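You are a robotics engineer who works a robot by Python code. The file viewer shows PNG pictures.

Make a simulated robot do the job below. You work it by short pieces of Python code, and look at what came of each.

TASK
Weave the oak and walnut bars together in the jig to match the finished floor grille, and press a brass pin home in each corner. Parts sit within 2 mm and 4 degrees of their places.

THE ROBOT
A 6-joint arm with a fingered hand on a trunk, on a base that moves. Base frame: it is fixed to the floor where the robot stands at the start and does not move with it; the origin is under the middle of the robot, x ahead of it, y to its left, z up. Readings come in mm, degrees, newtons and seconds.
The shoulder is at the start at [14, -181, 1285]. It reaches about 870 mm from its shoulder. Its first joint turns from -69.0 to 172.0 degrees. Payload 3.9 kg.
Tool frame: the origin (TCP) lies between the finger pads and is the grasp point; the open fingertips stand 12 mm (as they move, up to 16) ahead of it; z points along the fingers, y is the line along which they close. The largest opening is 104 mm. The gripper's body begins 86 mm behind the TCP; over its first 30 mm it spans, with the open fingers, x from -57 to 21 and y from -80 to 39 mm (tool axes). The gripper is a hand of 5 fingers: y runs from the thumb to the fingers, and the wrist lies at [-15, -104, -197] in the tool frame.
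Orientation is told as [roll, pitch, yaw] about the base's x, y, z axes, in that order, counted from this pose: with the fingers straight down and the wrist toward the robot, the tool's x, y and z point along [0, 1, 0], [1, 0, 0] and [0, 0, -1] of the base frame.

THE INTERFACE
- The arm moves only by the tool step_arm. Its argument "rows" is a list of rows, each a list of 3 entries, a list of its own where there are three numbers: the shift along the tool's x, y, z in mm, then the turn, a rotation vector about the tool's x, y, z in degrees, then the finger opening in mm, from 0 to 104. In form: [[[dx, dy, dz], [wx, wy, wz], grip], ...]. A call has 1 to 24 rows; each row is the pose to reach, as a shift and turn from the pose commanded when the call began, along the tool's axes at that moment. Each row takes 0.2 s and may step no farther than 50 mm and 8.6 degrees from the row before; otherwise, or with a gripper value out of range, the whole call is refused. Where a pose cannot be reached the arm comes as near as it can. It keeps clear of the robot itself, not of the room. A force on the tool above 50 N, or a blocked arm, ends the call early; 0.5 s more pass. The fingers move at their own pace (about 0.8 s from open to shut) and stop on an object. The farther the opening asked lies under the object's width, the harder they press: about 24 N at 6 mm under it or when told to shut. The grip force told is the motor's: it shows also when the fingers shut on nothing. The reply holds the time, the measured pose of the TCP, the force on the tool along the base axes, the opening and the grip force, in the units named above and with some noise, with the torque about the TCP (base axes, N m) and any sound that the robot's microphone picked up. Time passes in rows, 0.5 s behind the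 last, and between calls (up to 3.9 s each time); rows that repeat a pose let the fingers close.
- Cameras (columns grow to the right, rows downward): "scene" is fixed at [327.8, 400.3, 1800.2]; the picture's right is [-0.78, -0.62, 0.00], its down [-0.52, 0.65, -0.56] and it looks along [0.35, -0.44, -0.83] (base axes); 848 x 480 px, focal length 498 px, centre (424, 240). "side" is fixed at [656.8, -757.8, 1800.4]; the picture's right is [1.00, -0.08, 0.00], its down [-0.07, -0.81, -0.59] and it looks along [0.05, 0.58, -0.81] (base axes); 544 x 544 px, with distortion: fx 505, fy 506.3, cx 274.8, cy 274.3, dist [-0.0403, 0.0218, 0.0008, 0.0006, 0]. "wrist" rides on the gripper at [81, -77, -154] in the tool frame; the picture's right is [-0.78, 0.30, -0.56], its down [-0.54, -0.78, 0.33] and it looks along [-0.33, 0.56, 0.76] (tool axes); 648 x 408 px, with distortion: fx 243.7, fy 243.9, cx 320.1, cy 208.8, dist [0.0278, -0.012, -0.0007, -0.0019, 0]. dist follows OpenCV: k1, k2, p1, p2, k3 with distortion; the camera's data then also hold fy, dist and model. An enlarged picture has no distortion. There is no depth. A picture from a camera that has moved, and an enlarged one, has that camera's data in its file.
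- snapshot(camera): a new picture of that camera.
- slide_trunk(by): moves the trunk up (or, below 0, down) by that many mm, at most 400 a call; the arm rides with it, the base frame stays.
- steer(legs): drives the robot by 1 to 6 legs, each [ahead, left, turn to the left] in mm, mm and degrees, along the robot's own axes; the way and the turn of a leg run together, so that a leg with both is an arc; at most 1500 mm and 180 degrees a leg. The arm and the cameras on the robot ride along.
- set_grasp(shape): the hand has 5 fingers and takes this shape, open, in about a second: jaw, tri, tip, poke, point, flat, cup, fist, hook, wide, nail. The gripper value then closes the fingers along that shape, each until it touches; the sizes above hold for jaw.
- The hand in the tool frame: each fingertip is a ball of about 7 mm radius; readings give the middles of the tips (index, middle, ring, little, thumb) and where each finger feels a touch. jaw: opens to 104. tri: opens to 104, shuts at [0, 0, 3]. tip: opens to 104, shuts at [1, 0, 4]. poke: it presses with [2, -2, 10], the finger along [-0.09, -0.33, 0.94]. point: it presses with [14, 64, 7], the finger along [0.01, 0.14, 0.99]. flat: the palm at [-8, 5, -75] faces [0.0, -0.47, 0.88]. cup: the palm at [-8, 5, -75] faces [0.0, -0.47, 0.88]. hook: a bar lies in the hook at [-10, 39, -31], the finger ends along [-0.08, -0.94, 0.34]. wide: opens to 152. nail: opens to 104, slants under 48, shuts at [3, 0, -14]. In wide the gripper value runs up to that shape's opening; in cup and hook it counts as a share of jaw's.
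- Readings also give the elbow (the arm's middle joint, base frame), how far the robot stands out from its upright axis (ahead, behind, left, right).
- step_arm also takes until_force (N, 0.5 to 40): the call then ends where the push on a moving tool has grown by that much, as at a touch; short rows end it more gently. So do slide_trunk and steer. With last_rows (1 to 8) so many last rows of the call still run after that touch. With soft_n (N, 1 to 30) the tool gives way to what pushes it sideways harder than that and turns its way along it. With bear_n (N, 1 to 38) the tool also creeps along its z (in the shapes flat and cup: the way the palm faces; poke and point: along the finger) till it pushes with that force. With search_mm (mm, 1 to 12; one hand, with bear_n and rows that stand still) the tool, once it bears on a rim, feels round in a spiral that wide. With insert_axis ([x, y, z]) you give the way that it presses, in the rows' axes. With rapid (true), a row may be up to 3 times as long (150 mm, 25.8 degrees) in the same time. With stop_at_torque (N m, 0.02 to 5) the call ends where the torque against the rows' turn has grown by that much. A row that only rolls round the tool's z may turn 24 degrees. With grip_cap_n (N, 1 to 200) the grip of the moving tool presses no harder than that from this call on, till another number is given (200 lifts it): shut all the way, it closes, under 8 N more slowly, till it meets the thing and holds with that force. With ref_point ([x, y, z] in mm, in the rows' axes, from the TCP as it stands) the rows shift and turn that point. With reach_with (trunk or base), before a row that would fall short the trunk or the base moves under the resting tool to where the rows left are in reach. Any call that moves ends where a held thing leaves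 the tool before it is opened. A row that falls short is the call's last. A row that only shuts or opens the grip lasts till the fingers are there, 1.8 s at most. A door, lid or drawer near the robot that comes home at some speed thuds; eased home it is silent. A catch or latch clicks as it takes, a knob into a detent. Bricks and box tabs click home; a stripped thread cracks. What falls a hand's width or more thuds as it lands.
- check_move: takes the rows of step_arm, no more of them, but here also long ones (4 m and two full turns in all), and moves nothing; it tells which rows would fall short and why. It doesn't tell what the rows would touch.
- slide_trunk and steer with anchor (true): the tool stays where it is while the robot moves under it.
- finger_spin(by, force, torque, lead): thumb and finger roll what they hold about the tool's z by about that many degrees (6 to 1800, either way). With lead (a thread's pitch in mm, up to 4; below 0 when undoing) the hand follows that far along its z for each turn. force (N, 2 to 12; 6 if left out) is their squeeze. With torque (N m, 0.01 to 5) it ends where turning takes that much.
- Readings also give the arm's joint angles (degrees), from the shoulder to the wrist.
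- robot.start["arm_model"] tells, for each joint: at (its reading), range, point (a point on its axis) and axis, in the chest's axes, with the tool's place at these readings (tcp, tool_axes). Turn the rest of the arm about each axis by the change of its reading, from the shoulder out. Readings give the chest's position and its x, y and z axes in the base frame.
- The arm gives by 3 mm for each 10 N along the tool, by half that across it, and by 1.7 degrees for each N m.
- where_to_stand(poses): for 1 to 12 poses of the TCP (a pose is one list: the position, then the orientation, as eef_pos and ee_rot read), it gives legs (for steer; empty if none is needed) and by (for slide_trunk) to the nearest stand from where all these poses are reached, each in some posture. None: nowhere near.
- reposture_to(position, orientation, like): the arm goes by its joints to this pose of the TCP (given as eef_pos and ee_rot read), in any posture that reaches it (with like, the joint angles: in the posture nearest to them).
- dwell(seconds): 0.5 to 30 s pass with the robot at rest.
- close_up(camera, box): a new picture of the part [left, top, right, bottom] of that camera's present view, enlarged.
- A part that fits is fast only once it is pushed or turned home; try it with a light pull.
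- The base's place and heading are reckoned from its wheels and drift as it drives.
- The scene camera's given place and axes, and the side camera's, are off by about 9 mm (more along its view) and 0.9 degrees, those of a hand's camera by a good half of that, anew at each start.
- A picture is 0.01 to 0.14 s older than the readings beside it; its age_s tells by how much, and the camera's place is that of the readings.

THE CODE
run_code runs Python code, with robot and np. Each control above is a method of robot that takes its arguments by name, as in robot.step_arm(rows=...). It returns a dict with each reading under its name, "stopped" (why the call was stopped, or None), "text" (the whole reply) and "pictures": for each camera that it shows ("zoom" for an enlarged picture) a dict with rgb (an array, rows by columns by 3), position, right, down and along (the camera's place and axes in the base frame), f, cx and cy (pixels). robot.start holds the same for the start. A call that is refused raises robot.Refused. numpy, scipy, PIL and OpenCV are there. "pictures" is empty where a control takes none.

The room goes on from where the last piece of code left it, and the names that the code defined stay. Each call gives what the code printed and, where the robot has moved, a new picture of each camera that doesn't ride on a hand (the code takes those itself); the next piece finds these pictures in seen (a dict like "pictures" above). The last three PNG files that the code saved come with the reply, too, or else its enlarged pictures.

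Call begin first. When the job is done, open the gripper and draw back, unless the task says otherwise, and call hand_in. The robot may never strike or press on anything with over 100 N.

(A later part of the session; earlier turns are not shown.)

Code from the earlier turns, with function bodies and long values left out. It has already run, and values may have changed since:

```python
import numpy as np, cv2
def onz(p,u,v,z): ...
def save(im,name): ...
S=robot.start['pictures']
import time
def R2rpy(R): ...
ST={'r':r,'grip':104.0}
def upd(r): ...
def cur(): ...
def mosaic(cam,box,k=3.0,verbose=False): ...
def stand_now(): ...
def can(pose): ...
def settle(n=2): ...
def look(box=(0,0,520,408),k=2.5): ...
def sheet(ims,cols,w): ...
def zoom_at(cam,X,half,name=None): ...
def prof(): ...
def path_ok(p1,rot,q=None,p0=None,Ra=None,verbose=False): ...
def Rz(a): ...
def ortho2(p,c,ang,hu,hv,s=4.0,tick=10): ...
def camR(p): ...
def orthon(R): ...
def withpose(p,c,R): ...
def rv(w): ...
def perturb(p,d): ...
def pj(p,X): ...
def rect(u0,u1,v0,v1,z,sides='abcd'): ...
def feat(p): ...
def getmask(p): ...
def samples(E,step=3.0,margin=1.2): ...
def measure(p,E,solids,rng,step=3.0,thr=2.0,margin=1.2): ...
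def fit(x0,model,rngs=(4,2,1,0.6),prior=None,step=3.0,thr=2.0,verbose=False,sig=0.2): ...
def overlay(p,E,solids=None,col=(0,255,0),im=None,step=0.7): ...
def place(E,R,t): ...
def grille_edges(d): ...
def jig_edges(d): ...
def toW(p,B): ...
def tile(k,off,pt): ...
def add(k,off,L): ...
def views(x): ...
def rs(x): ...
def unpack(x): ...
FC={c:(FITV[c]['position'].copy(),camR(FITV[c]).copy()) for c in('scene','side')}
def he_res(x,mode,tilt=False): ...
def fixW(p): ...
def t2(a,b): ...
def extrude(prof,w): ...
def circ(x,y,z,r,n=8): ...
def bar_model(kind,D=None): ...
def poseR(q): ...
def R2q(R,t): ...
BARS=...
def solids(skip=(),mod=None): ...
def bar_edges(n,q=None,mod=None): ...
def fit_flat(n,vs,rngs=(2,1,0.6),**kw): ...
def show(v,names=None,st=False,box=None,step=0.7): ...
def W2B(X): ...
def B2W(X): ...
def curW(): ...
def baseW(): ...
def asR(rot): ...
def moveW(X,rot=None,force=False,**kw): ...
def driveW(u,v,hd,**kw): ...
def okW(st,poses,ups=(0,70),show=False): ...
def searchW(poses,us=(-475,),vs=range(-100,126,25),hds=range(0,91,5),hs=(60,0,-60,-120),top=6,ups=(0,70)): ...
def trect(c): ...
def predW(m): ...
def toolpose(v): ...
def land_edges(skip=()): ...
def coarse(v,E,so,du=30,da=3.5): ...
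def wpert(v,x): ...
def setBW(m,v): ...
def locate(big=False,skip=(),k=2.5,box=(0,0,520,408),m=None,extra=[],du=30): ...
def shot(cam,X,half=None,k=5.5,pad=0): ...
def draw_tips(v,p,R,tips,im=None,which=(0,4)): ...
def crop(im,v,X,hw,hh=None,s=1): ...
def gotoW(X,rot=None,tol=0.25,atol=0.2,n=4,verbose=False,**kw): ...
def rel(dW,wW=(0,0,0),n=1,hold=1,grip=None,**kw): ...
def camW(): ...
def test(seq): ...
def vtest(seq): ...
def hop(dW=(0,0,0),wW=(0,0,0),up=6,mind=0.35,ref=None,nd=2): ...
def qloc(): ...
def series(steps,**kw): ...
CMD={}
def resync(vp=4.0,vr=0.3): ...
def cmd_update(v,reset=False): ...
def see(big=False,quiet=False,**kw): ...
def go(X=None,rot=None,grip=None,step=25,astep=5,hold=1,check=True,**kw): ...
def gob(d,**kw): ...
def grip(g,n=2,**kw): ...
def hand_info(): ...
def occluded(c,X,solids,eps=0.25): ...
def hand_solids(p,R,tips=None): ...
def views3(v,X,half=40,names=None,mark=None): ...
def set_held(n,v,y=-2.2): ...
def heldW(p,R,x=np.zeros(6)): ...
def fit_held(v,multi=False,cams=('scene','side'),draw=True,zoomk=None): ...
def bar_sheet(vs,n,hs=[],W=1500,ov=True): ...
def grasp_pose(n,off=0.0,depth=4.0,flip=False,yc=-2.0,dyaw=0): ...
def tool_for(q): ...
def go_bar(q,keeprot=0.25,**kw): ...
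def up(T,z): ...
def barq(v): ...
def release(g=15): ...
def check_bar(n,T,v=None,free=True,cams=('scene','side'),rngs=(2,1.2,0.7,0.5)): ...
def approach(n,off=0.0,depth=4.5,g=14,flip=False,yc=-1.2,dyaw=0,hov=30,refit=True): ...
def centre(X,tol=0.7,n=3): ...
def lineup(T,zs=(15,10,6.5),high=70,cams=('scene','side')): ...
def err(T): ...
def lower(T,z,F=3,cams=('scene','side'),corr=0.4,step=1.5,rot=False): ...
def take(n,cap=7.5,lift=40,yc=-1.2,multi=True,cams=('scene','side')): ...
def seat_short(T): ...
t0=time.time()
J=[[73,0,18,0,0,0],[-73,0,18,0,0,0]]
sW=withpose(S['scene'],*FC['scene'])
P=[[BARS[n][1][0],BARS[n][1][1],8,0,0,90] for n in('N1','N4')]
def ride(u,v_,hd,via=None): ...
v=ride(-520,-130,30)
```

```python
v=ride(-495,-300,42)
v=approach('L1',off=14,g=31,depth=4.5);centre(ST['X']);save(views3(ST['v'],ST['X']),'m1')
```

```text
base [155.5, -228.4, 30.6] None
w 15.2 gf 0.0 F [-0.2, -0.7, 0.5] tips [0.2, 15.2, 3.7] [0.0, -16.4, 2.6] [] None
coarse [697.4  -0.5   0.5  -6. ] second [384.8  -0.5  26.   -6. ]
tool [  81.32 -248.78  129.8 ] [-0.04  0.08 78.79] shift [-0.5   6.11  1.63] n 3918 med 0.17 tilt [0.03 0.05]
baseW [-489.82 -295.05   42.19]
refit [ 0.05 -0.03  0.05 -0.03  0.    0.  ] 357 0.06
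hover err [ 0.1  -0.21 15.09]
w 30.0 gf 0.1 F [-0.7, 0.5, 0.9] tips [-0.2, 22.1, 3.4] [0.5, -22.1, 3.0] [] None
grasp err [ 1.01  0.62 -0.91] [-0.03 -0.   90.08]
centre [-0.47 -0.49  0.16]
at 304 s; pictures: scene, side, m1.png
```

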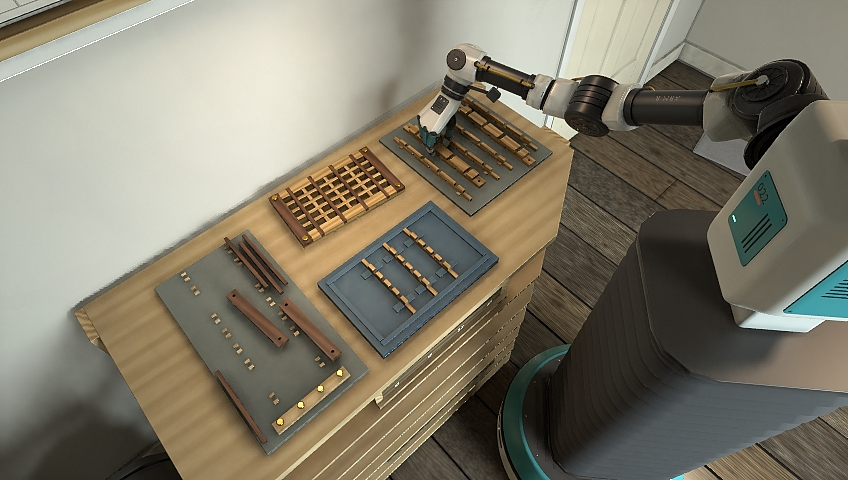

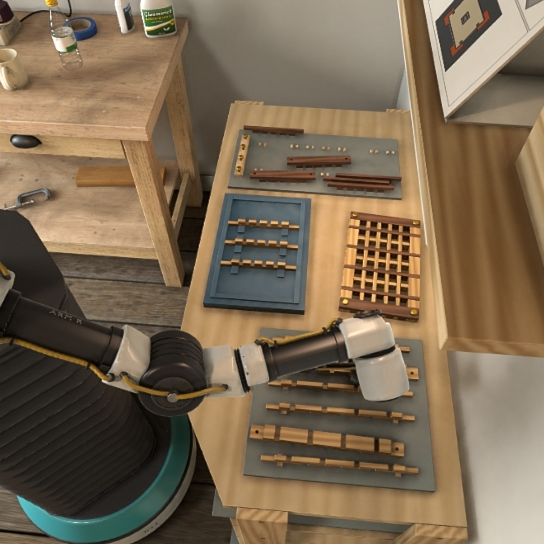

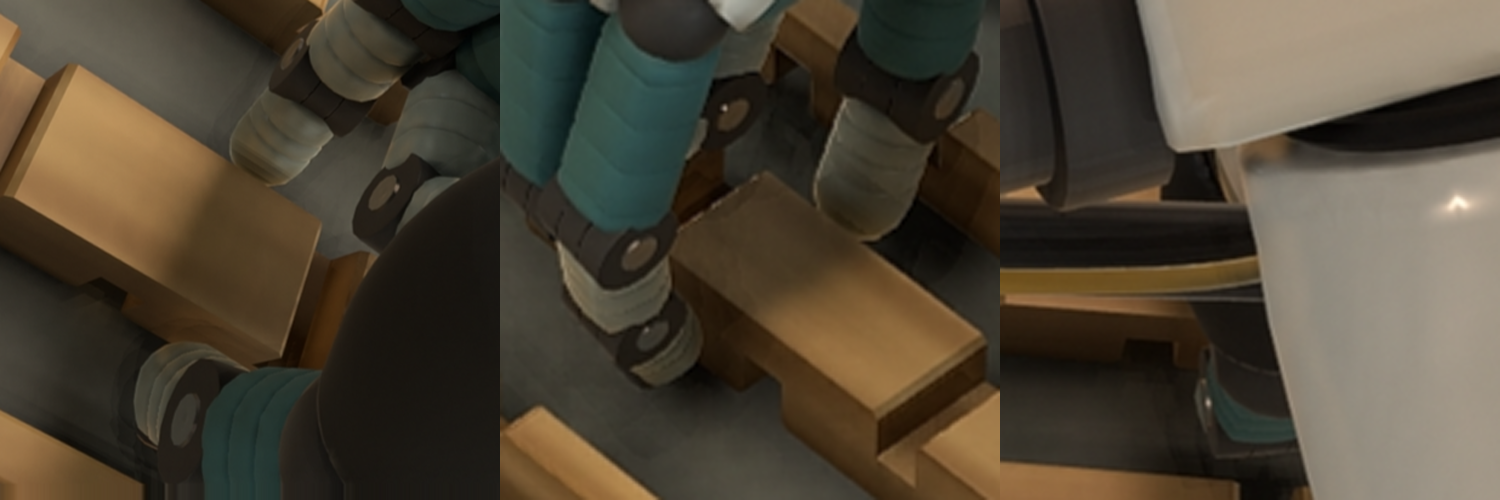

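```python
r=grip(0,n=2,grip_cap_n=7.5);hand_info();r=grip(0,n=2,grip_cap_n=15);upd(robot.dwell(seconds=2));hand_info();set_held('L1',ST['v'],-1.2)
r=gob((0,0,8),step=3);hand_info()
for i in range(2):
    upd(robot.dwell(seconds=3));v=see(quiet=True);fit_held(v,multi=True,cams=('scene',));hand_info()
```

```text
w 20.5 gf 7.6 F [0.2, 0.2, -0.1] tips [0.8, 17.1, 4.2] [0.1, -17.4, 3.0] ['touch: [[1.2, 12.2, 3.8], -, -, -, [0.1, -12.0, 3.1]]'] None
w 19.4 gf 14.5 F [0.7, 0.4, 0.7] tips [-0.6, 15.9, 4.3] [0.1, -17.4, 3.0] ['touch: [[-0.6, 12.5, 4.8], -, -, -, [-0.2, -11.7, 2.7]]'] None
w 19.4 gf 15.0 F [-0.1, -0.1, -1.1] tips [-0.6, 15.9, 4.3] [0.1, -17.4, 3.0] ['touch: [[0.3, 12.1, 3.5], -, -, -, [-0.1, -13.2, 3.3]]'] None
held L1 q [ 202.34 -290.64   -2.01    0.86   -1.68   -0.76] dx [ 0.12  0.62 -0.32  0.76 -1.67 -0.66] n [265, 348] med 0.05 sd [0.06 0.04 0.07 0.25 0.04 0.02]
w 19.4 gf 14.6 F [0.2, -0.5, 0.3] tips [-0.6, 15.9, 4.3] [0.1, -17.4, 3.0] ['touch: [[0.2, 11.3, 4.4], -, -, -, [-0.4, -11.4, 3.1]]'] None
held L1 q [ 202.34 -290.65   -2.02    0.86   -1.69   -0.75] dx [-0.   -0.   -0.   -0.01 -0.   -0.  ] n [266, 348] med 0.05 sd [0.06 0.04 0.07 0.25 0.04 0.03]
w 19.4 gf 14.7 F [-1.0, 0.1, -1.7] tips [-0.6, 15.9, 4.3] [0.1, -17.4, 3.0] ['touch: [[0.0, 11.2, 4.0], -, -, -, [0.0, -11.8, 2.5]]'] None
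at 317 s; pictures: scene, side, held.png
```

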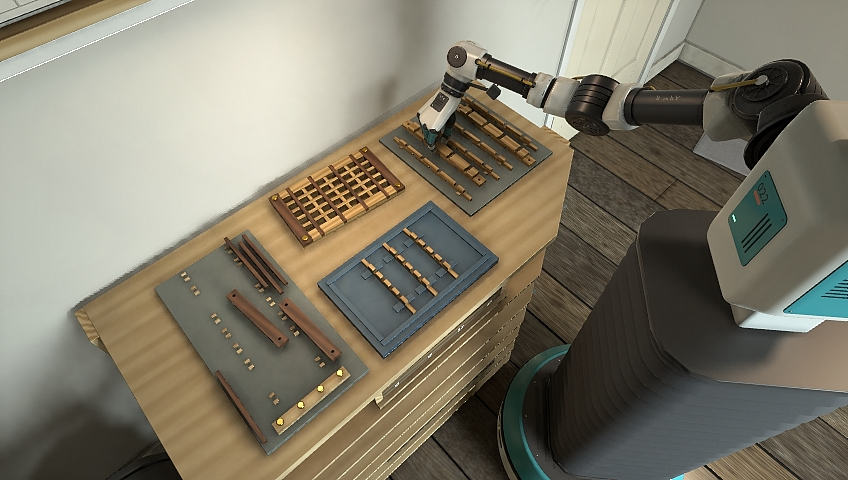

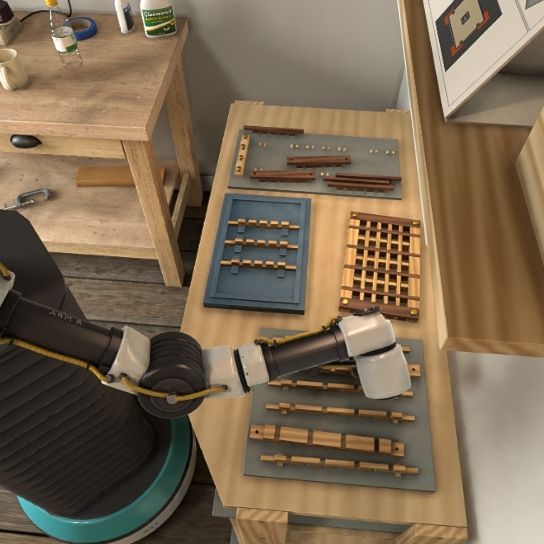

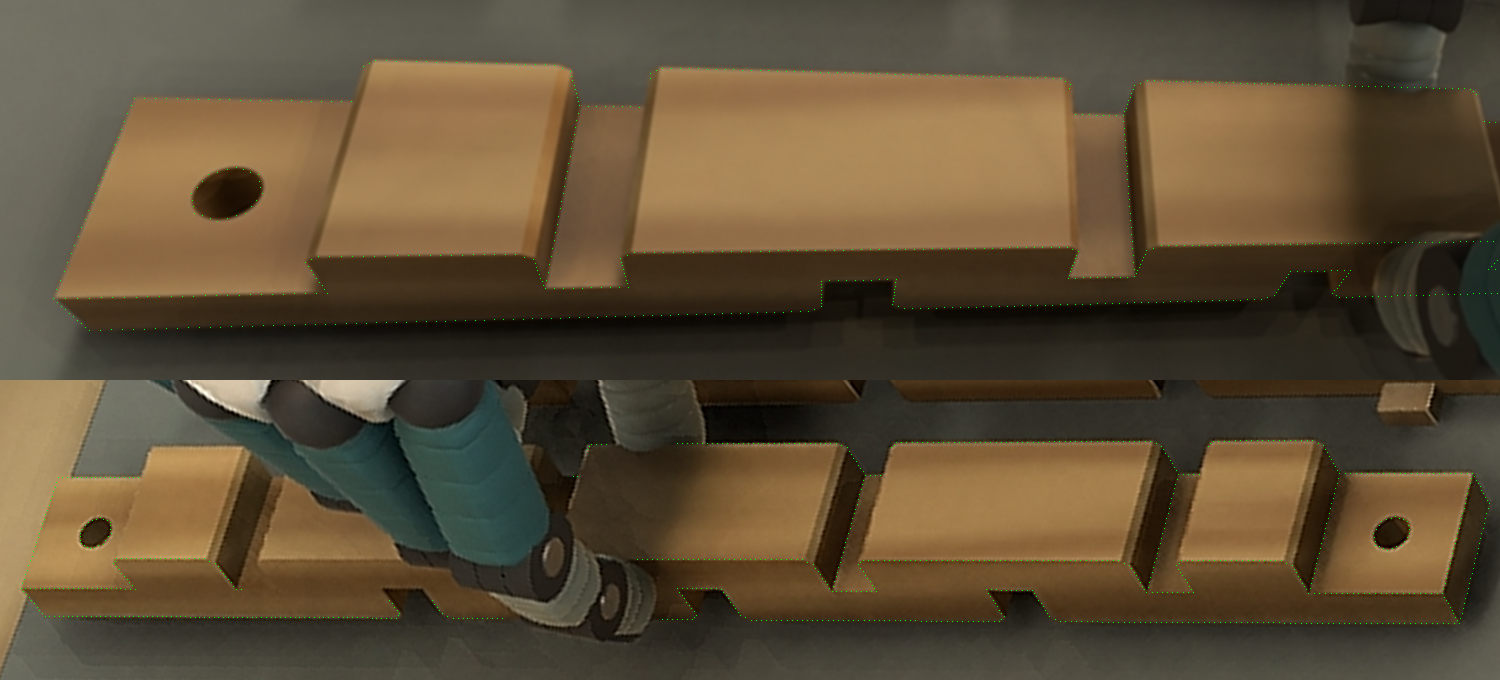

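```python
r=gob((0,0,50),step=8);v=see(quiet=True);fit_held(v,cams=('scene',),draw=False);q=BARS['L1'][1]
ims=[]
for l in(-60,0):
    X=q[:3]+poseR(q)@[l,-12,5];uv=pj(v,X);n_=(uv-[v['cx'],v['cy']])/v['f'];c=n_*243.7+[320.1,208.8]
    a=withpose(mosaic('wrist',[c[0]-5,c[1]-5,c[0]+5,c[1]+5],6),v['position'],camR(v));ims.append(crop(a['rgb'],a,X,120,120,3))
save(np.hstack(ims),'m1')
```

```text
held L1 q [ 202.1  -291.16   48.57    0.86   -1.73   -0.61] dx [ 0.02  0.05  0.02 -0.15 -0.03 -0.01] n [264, 346] med 0.04 sd [0.06 0.04 0.07 0.25 0.04 0.03]
at 319 s; pictures: scene, side, m1.png
```

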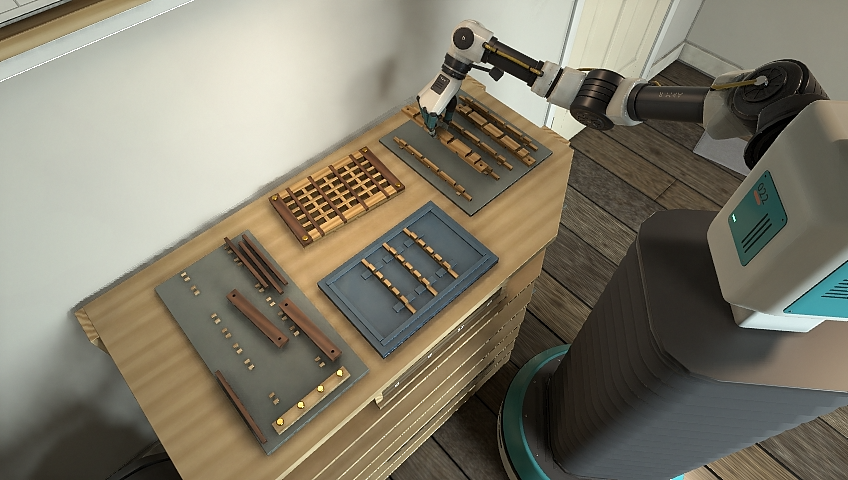

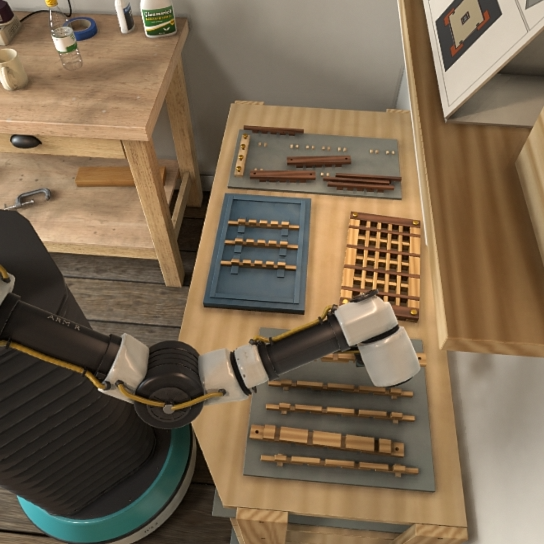

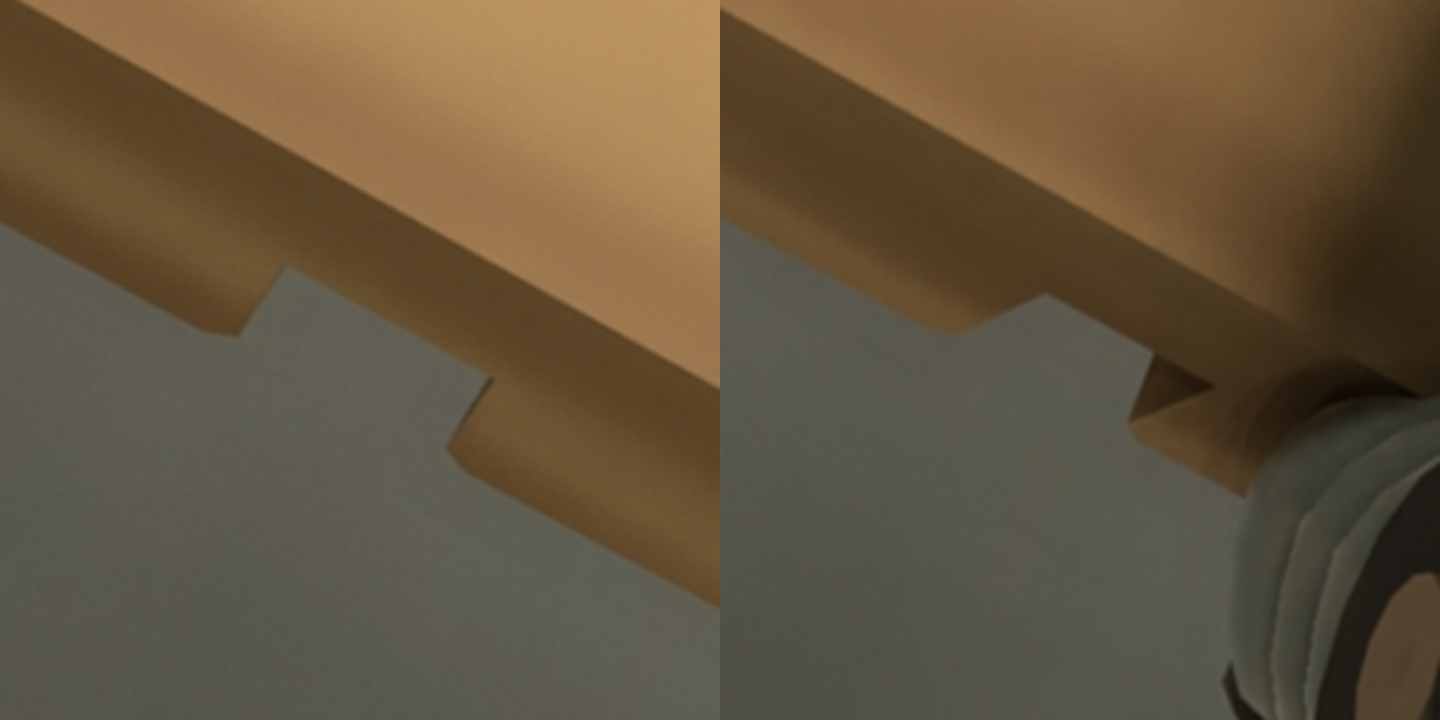

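```python
def to_jig_long():
    go([150,CMD['p'][1],120]);go([110,-270,120],[0,0,25]);return ride(-570,-140,52)
v=to_jig_long()
T=np.array([73.25,0,0,-90,0,0.]);e=lineup(T,zs=(32,26,22),high=70);print(e)
```

```text
base [108.2, -57.7, 40.0] None
w 19.8 gf 15.3 F [-0.1, 0.1, -0.6] tips [-0.6, 15.9, 4.3] [0.1, -17.4, 3.0] ['touch: [[0.7, 12.3, 4.3], -, -, -, [0.5, -12.1, 2.6]]'] None
coarse [587.7  -0.5  -1.   -3.5] second [301.5  -1.  -14.   -2. ]
tool [ 16.35 -11.89 120.28] [ 0.1   0.28 34.85] shift [ 1.11  4.03 -0.14] n 2704 med 0.12 tilt [ 0.01 -0.02]
baseW [-568.27 -138.61   52.15]
held L1 q [ 72.73  -1.66  38.97 -90.48  -1.46   0.72] dx [-0.4  -0.43  0.22 -0.8  -1.65  0.22] n [263, 194, 177] med 0.08 sd [0.06 0.06 0.13 0.25 0.07 0.03]
held L1 q [ 72.44  -0.38  32.94 -89.9   -0.07   0.13] dx [-0.03  0.04  0.04  0.03  0.04 -0.05] n [262, 207, 179] med 0.06 sd [0.06 0.05 0.12 0.24 0.07 0.03]
held L1 q [ 72.4   -0.64  25.78 -89.9   -0.11   0.14] dx [ 0.01 -0.01  0.01 -0.01 -0.03 -0.  ] n [262, 206, 179] med 0.06 sd [0.06 0.06 0.12 0.24 0.07 0.03]
held L1 q [ 73.6   -0.72  22.77 -89.91  -0.13   0.11] dx [-0.01 -0.02 -0.05  0.03 -0.02  0.01] n [262, 204, 179] med 0.06 sd [0.06 0.05 0.12 0.24 0.07 0.03]
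w 18.8 gf 14.5 F [-0.3, 0.0, -1.3] tips [-0.6, 15.9, 4.3] [0.1, -17.4, 3.0] ['touch: [[-0.2, 12.4, 4.0], -, -, -, [-0.1, -12.0, 2.6]]'] None
[ 0.35 -0.72 22.77  0.09 -0.13  0.11]
at 335 s; pictures: scene, side, held.png
```

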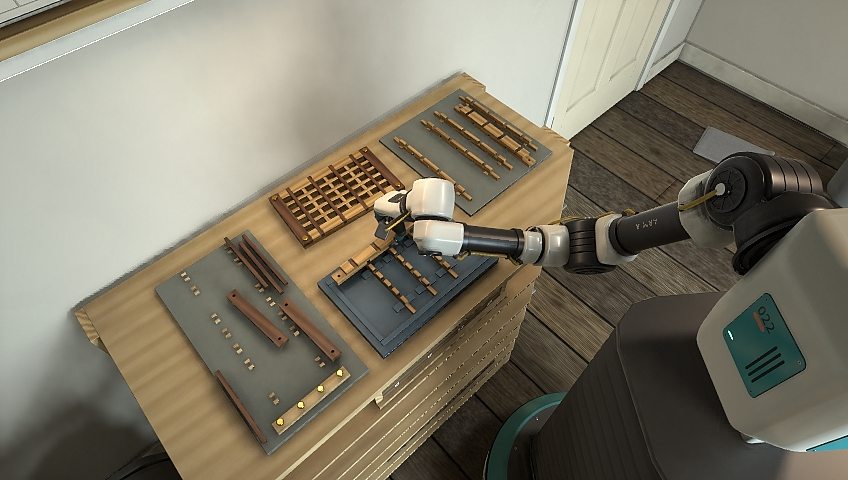

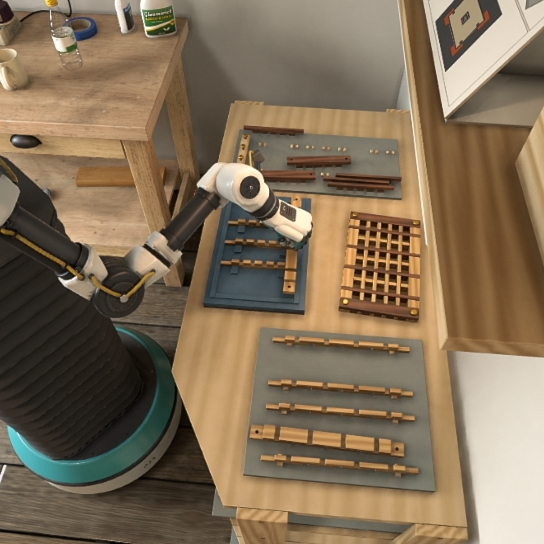

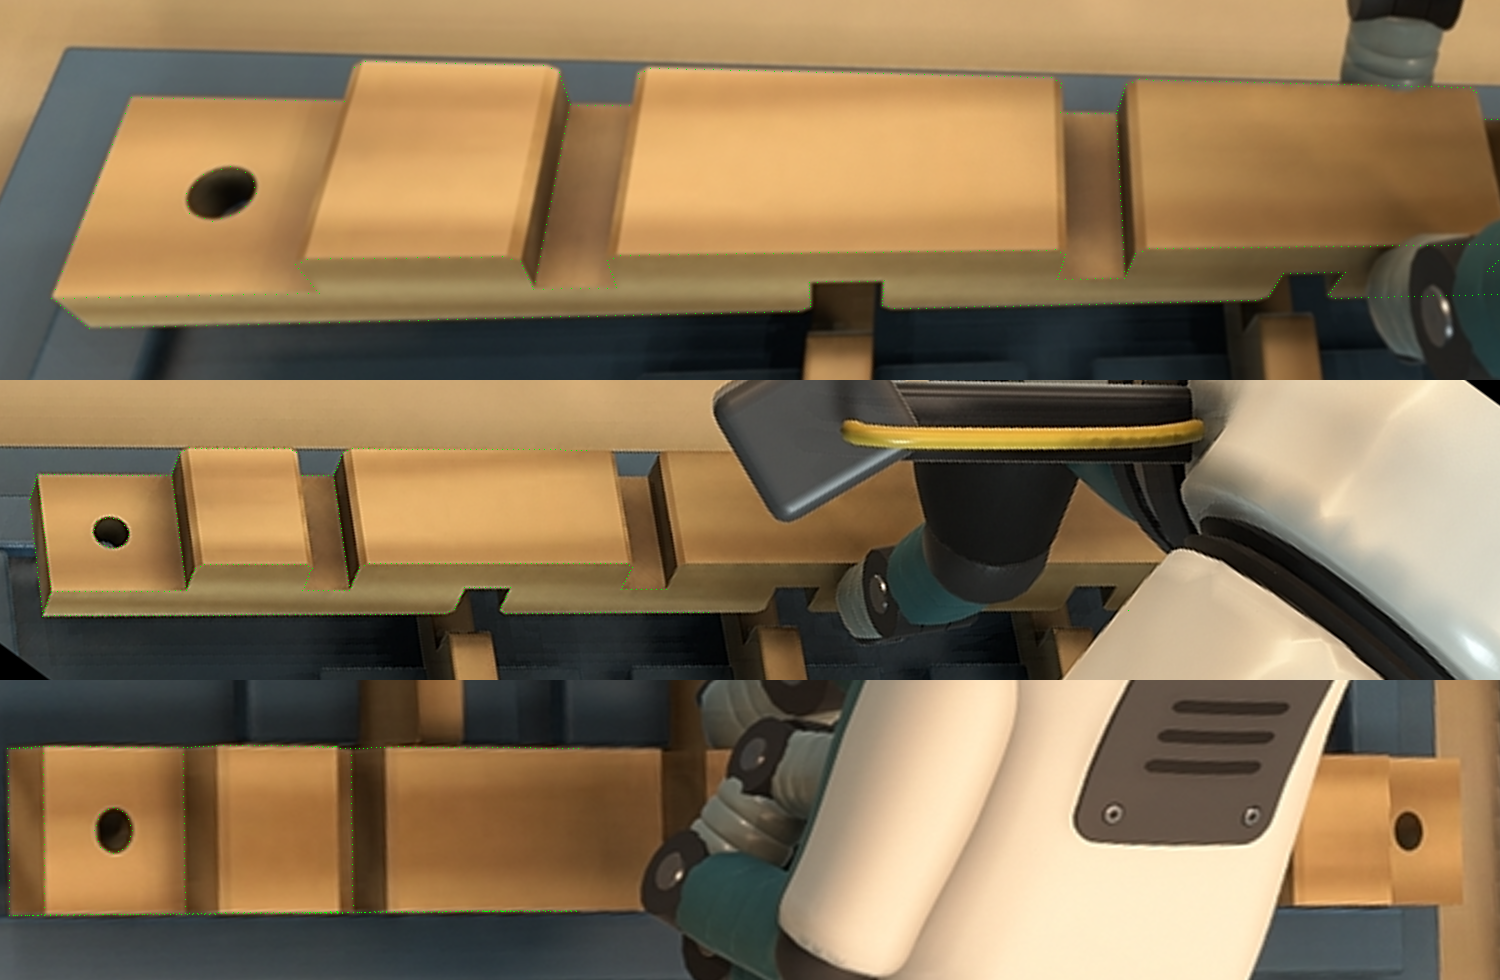

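```python
e=lower(T,12.5,F=4,step=2)
if e[2]<14 and np.abs(e[[0,1]]).max()<1.1: e=lower(T,6,F=4,step=1.5)
```

```text
w 18.8 gf 15.0 F [0.7, 1.2, -0.3] tips [-0.6, 15.9, 4.3] [0.1, -17.4, 3.0] ['touch: [[-0.1, 12.3, 4.1], -, -, -, [-0.9, -11.5, 3.0]]'] None
held L1 q [ 73.37  -0.5   12.23 -89.91  -0.13   0.05] dx [ 0.    0.    0.02  0.04 -0.02 -0.  ] n [262, 201, 179] med 0.06 sd [0.06 0.05 0.12 0.24 0.07 0.03]
err [ 0.12 -0.5  12.23  0.09 -0.13  0.05]
w 18.8 gf 15.0 F [0.2, 0.2, -1.4] tips [-0.6, 15.9, 4.3] [0.1, -17.4, 3.0] ['touch: [[0.4, 12.2, 4.2], -, -, -, [0.0, -11.9, 3.7]]'] None
held L1 q [ 74.13  -0.74   5.74 -89.94  -0.06   0.11] dx [-0.03 -0.02 -0.05 -0.05  0.08  0.01] n [262, 195, 179] med 0.07 sd [0.06 0.05 0.13 0.24 0.07 0.03]
err [ 0.88 -0.74  5.74  0.06 -0.06  0.11]
at 339 s; pictures: scene, side, held.png
```

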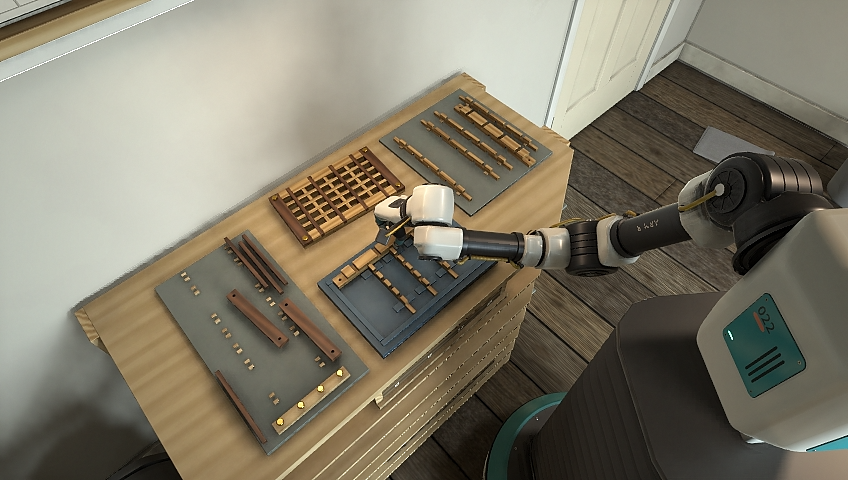

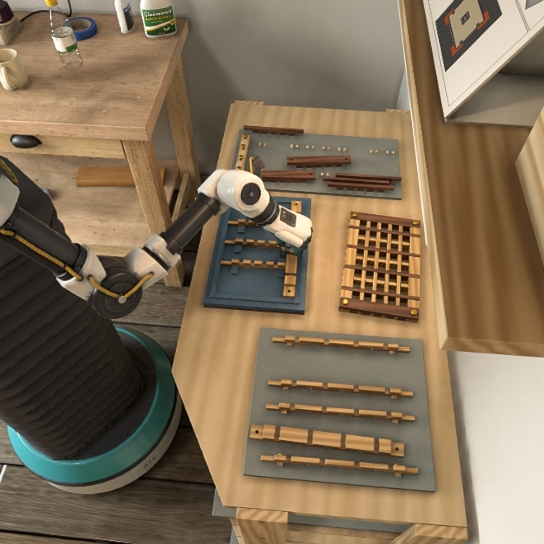

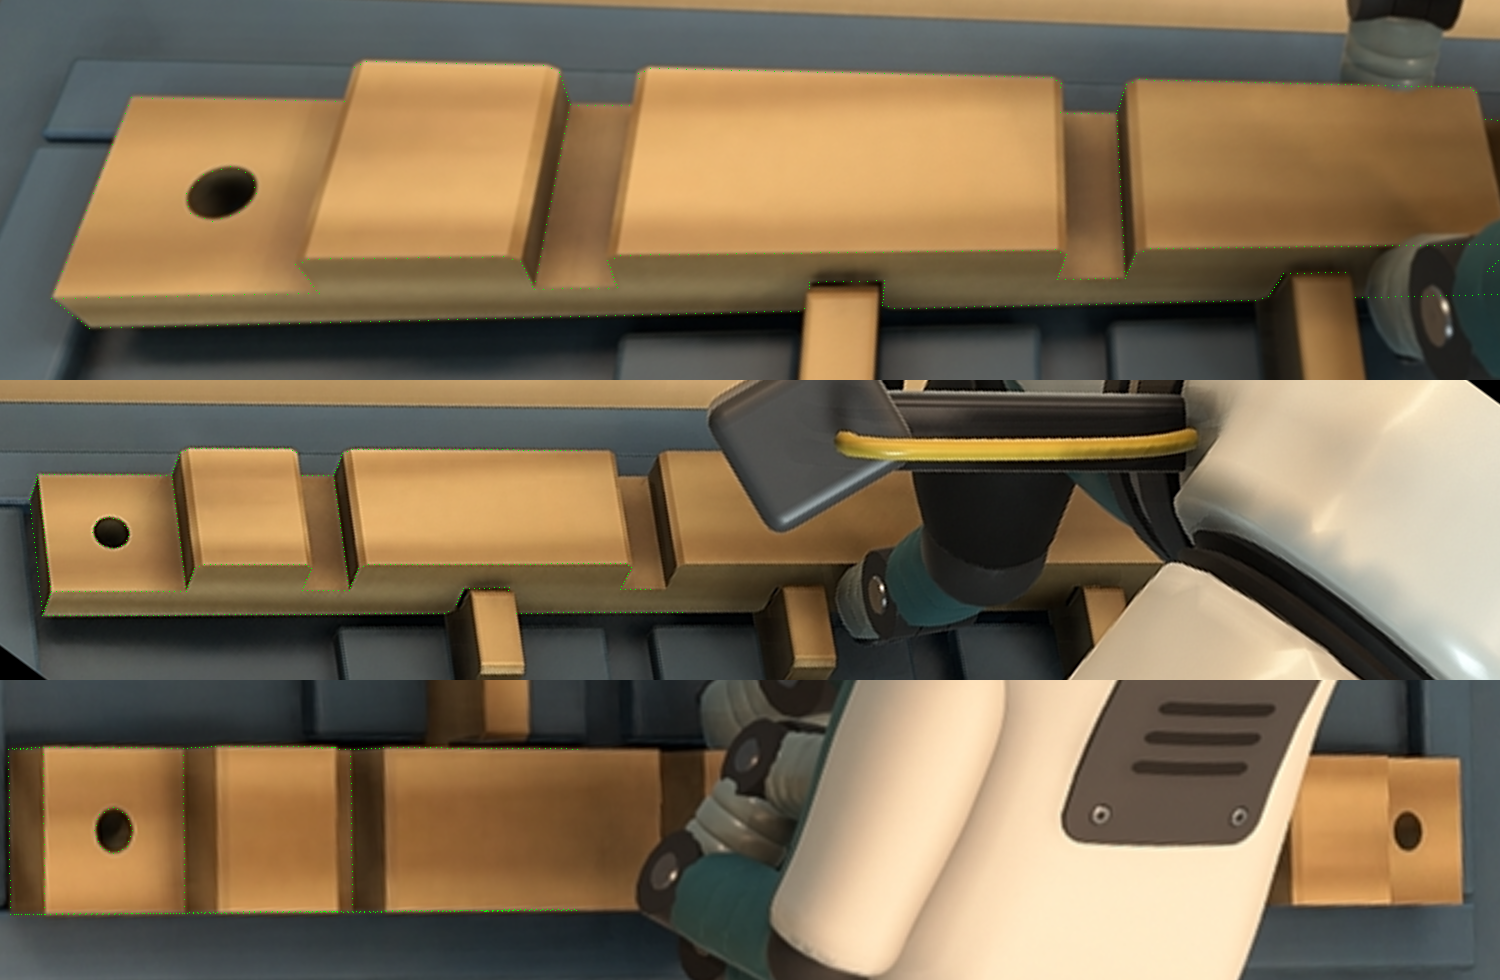

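```python
def nudge(T,z,tol=0.35,n=5,cams=('scene','side'),F=4,gain=0.8):
    for i in range(n):
        e=err(T)
        if np.abs(e[:2]).max()<tol: break
        r=gob((-gain*e[0],-gain*e[1],0.7*(z-e[2])),until_force=F);v=see(quiet=True);fit_held(v,cams=cams);print('   F',r['force'])
    return err(T)
T[0]=73.05
e=nudge(T,5.7);print(e)
```

```text
held L1 q [ 72.35   0.41   5.65 -89.99  -0.29   0.11] dx [ 0.08  0.08  0.05 -0.   -0.24  0.08] n [251, 193, 179] med 0.07 sd [0.06 0.06 0.13 0.24 0.07 0.03]
   F [-0.5, -0.7, 0.1]
held L1 q [ 73.52   0.41   5.61 -89.87  -0.32   0.09] dx [ 0.01 -0.07 -0.    0.03 -0.04 -0.1 ] n [256, 193, 179] med 0.06 sd [0.06 0.05 0.13 0.24 0.07 0.03]
   F [0.0, 0.3, -2.1]
held L1 q [ 73.05  -0.29   5.61 -89.32  -0.39   0.06] dx [-0.32  0.1  -0.07  0.07 -0.05 -0.6 ] n [251, 191, 197] med 0.07 sd [0.06 0.05 0.13 0.24 0.07 0.03]
   F [0.7, 0.4, -1.8]
[ 0.   -0.29  5.61  0.68 -0.39  0.06]
at 342 s; pictures: scene, side, held.png
```

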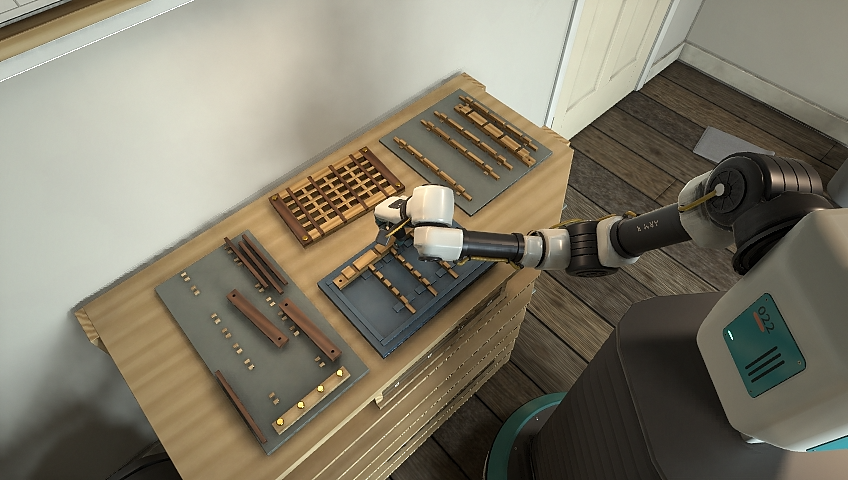

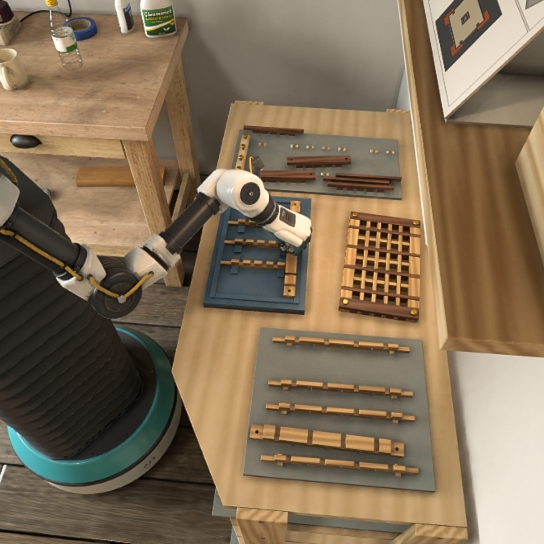

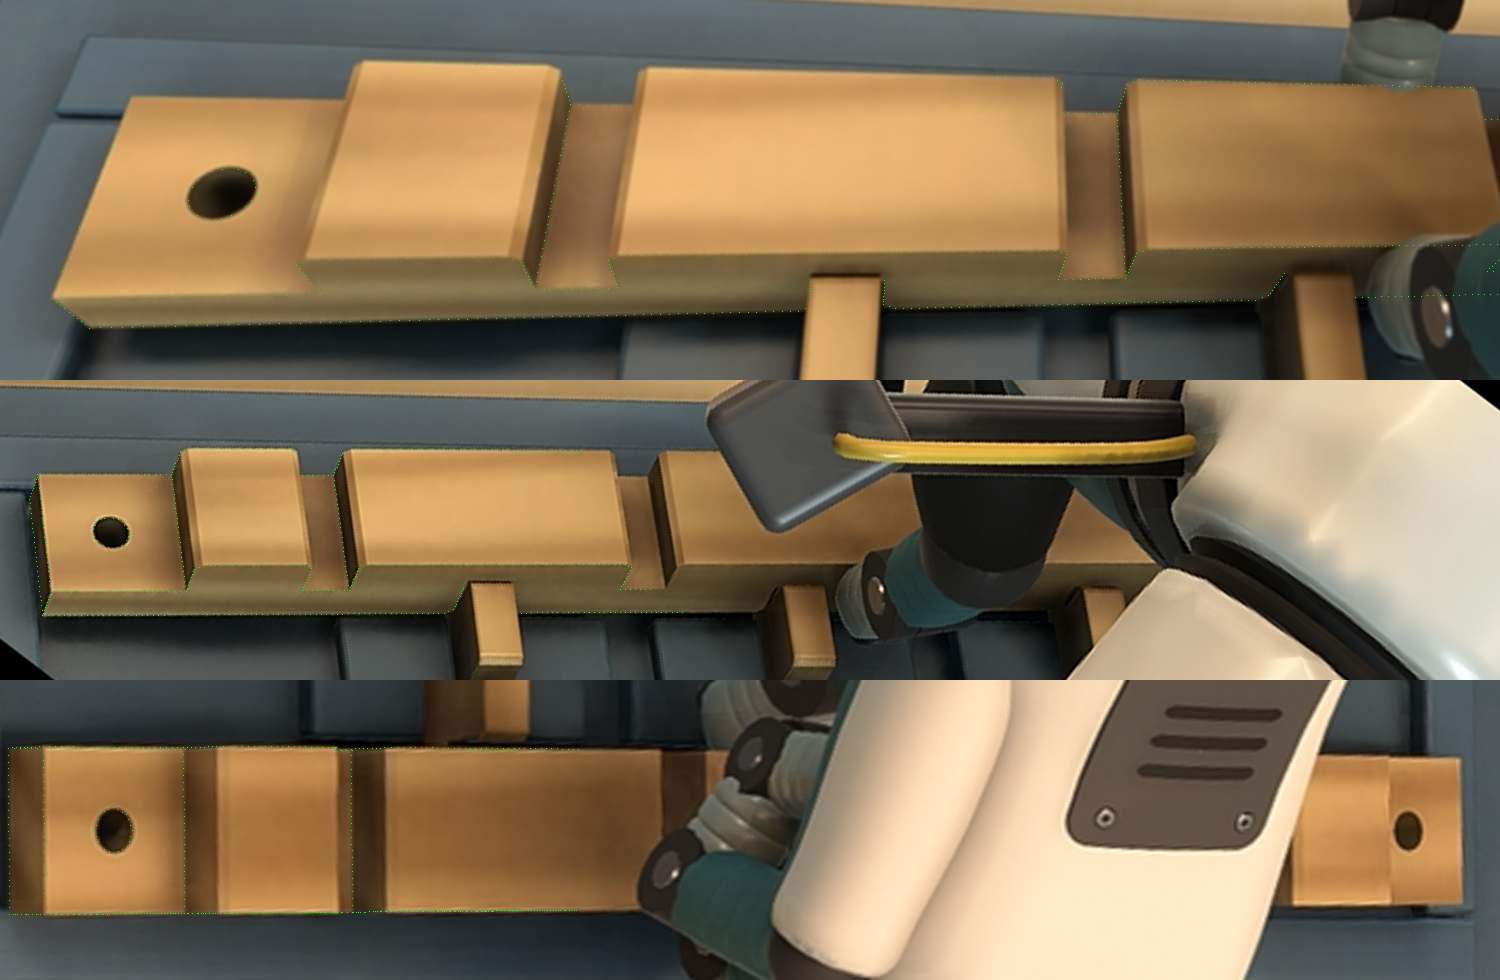

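```python
T[0]=72.5
r=go_bar(up(T,5.7),keeprot=0.1,until_force=5);v=see(quiet=True);fit_held(v);hand_info();e=err(T);print(e)
if abs(e[3])<0.3 and abs(e[1])<0.6 and e[0]<0.6:
    r=gob((0,-0.5*e[1],-3.5),step=1.5,until_force=4);v=see(quiet=True);fit_held(v);hand_info();print(err(T))
```

```text
held L1 q [ 72.87  -0.43   5.54 -89.47  -0.34  -0.04] dx [-0.11  0.    0.02  0.04  0.07 -0.38] n [251, 190, 197] med 0.06 sd [0.06 0.05 0.13 0.24 0.07 0.03]
w 18.8 gf 15.1 F [0.0, 0.3, -1.0] tips [-0.6, 15.9, 4.3] [-1.1, -16.6, 2.5] ['touch: [[-0.2, 11.6, 4.3], -, -, -, [-0.7, -12.3, 3.6]]'] None
[ 0.37 -0.43  5.54  0.53 -0.34 -0.04]
at 344 s; pictures: scene, side, held.png
```

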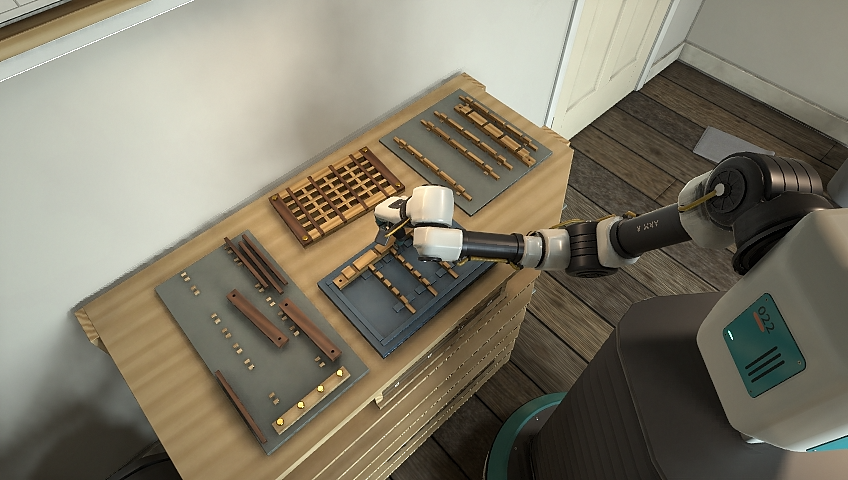

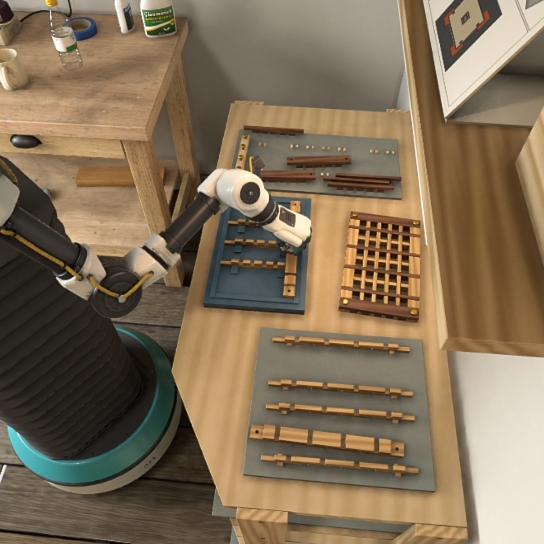

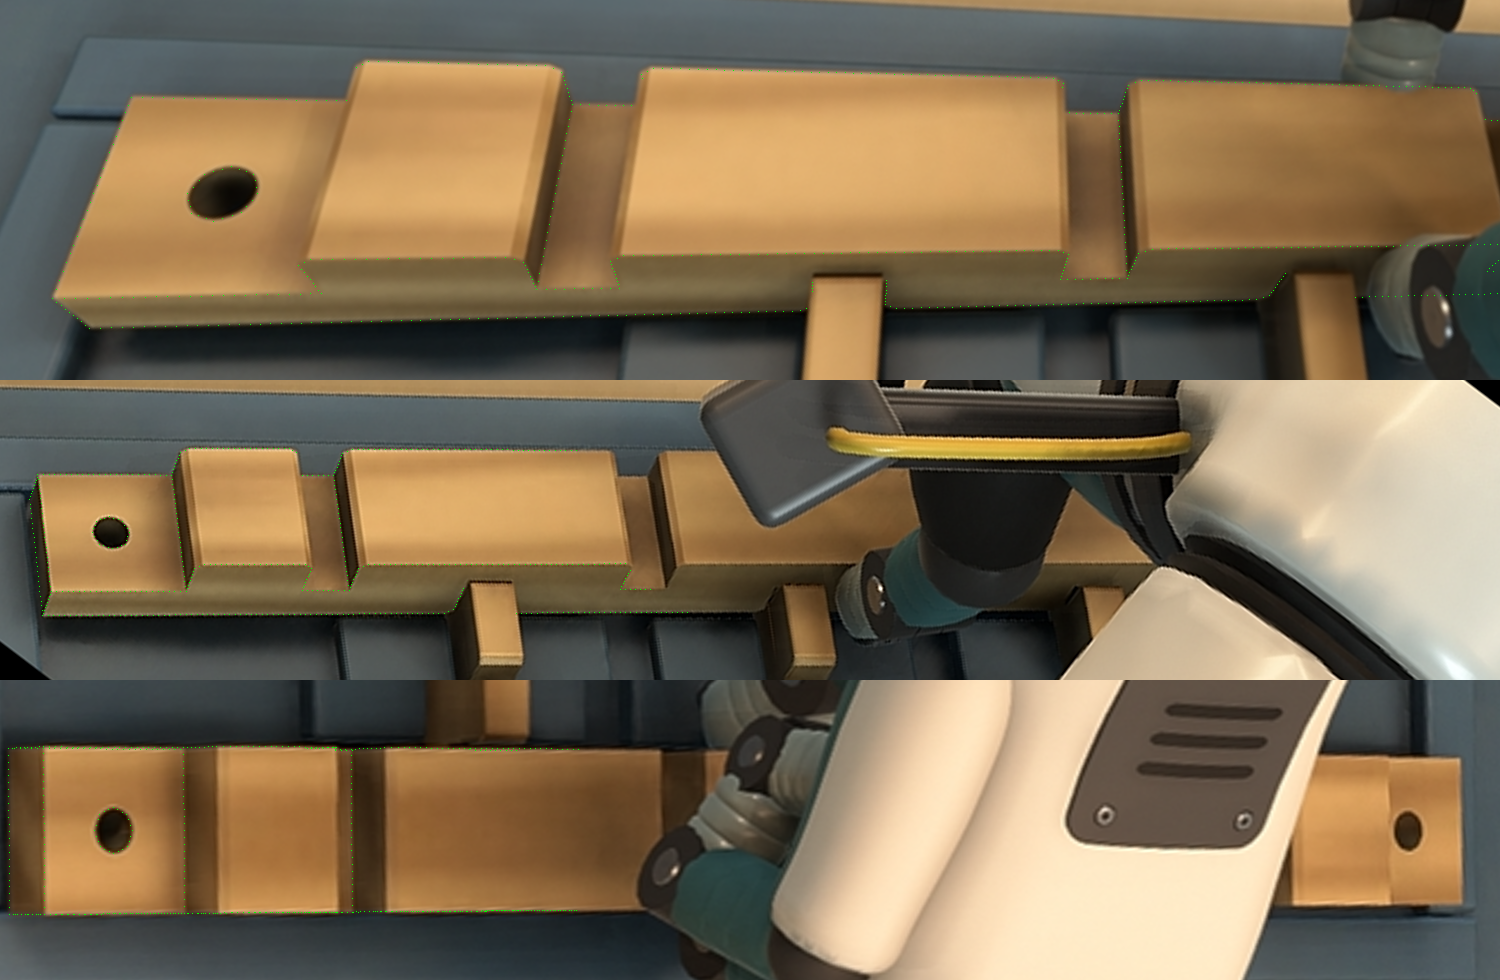

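```python
r=gob((-1.3,0.4,0),until_force=5);v=see(quiet=True);fit_held(v);hand_info();e=err(T);print(e)
for n in('O1','O2','O3'): print(n,BARS[n][1],fit_flat(n,[v]+ST['vs'][1:],rngs=(1.2,0.7),sz=0.1)[0])
```

```text
held L1 q [ 72.49   0.78   5.45 -89.77  -0.39  -0.45] dx [ 1.52  0.35  0.14  0.39 -0.07  0.3 ] n [251, 193, 198] med 0.08 sd [0.06 0.05 0.13 0.24 0.07 0.03]
w 18.8 gf 15.2 F [0.3, -1.1, -0.1] tips [1.7, 15.9, 4.4] [0.3, -17.3, 2.8] ['touch: [[2.4, 12.2, 3.7], -, -, -, [0.2, -11.2, 3.3]]'] None
[-0.01  0.78  5.45  0.23 -0.39 -0.45]
O1 [ 0.58 -0.16  0.22 -0.12  0.03  0.21] [-0.22  0.08  0.25  0.37  0.03  0.21]
O2 [  0.08 -60.17   0.22   0.19   0.04   0.2 ] [ -0.23 -60.03   0.24   0.38   0.04   0.2 ]
O3 [-0.35 59.92  0.17 -0.01  0.08  0.32] [-0.39 60.2   0.15  0.22  0.08  0.32]
at 345 s; pictures: scene, side, held.png
```

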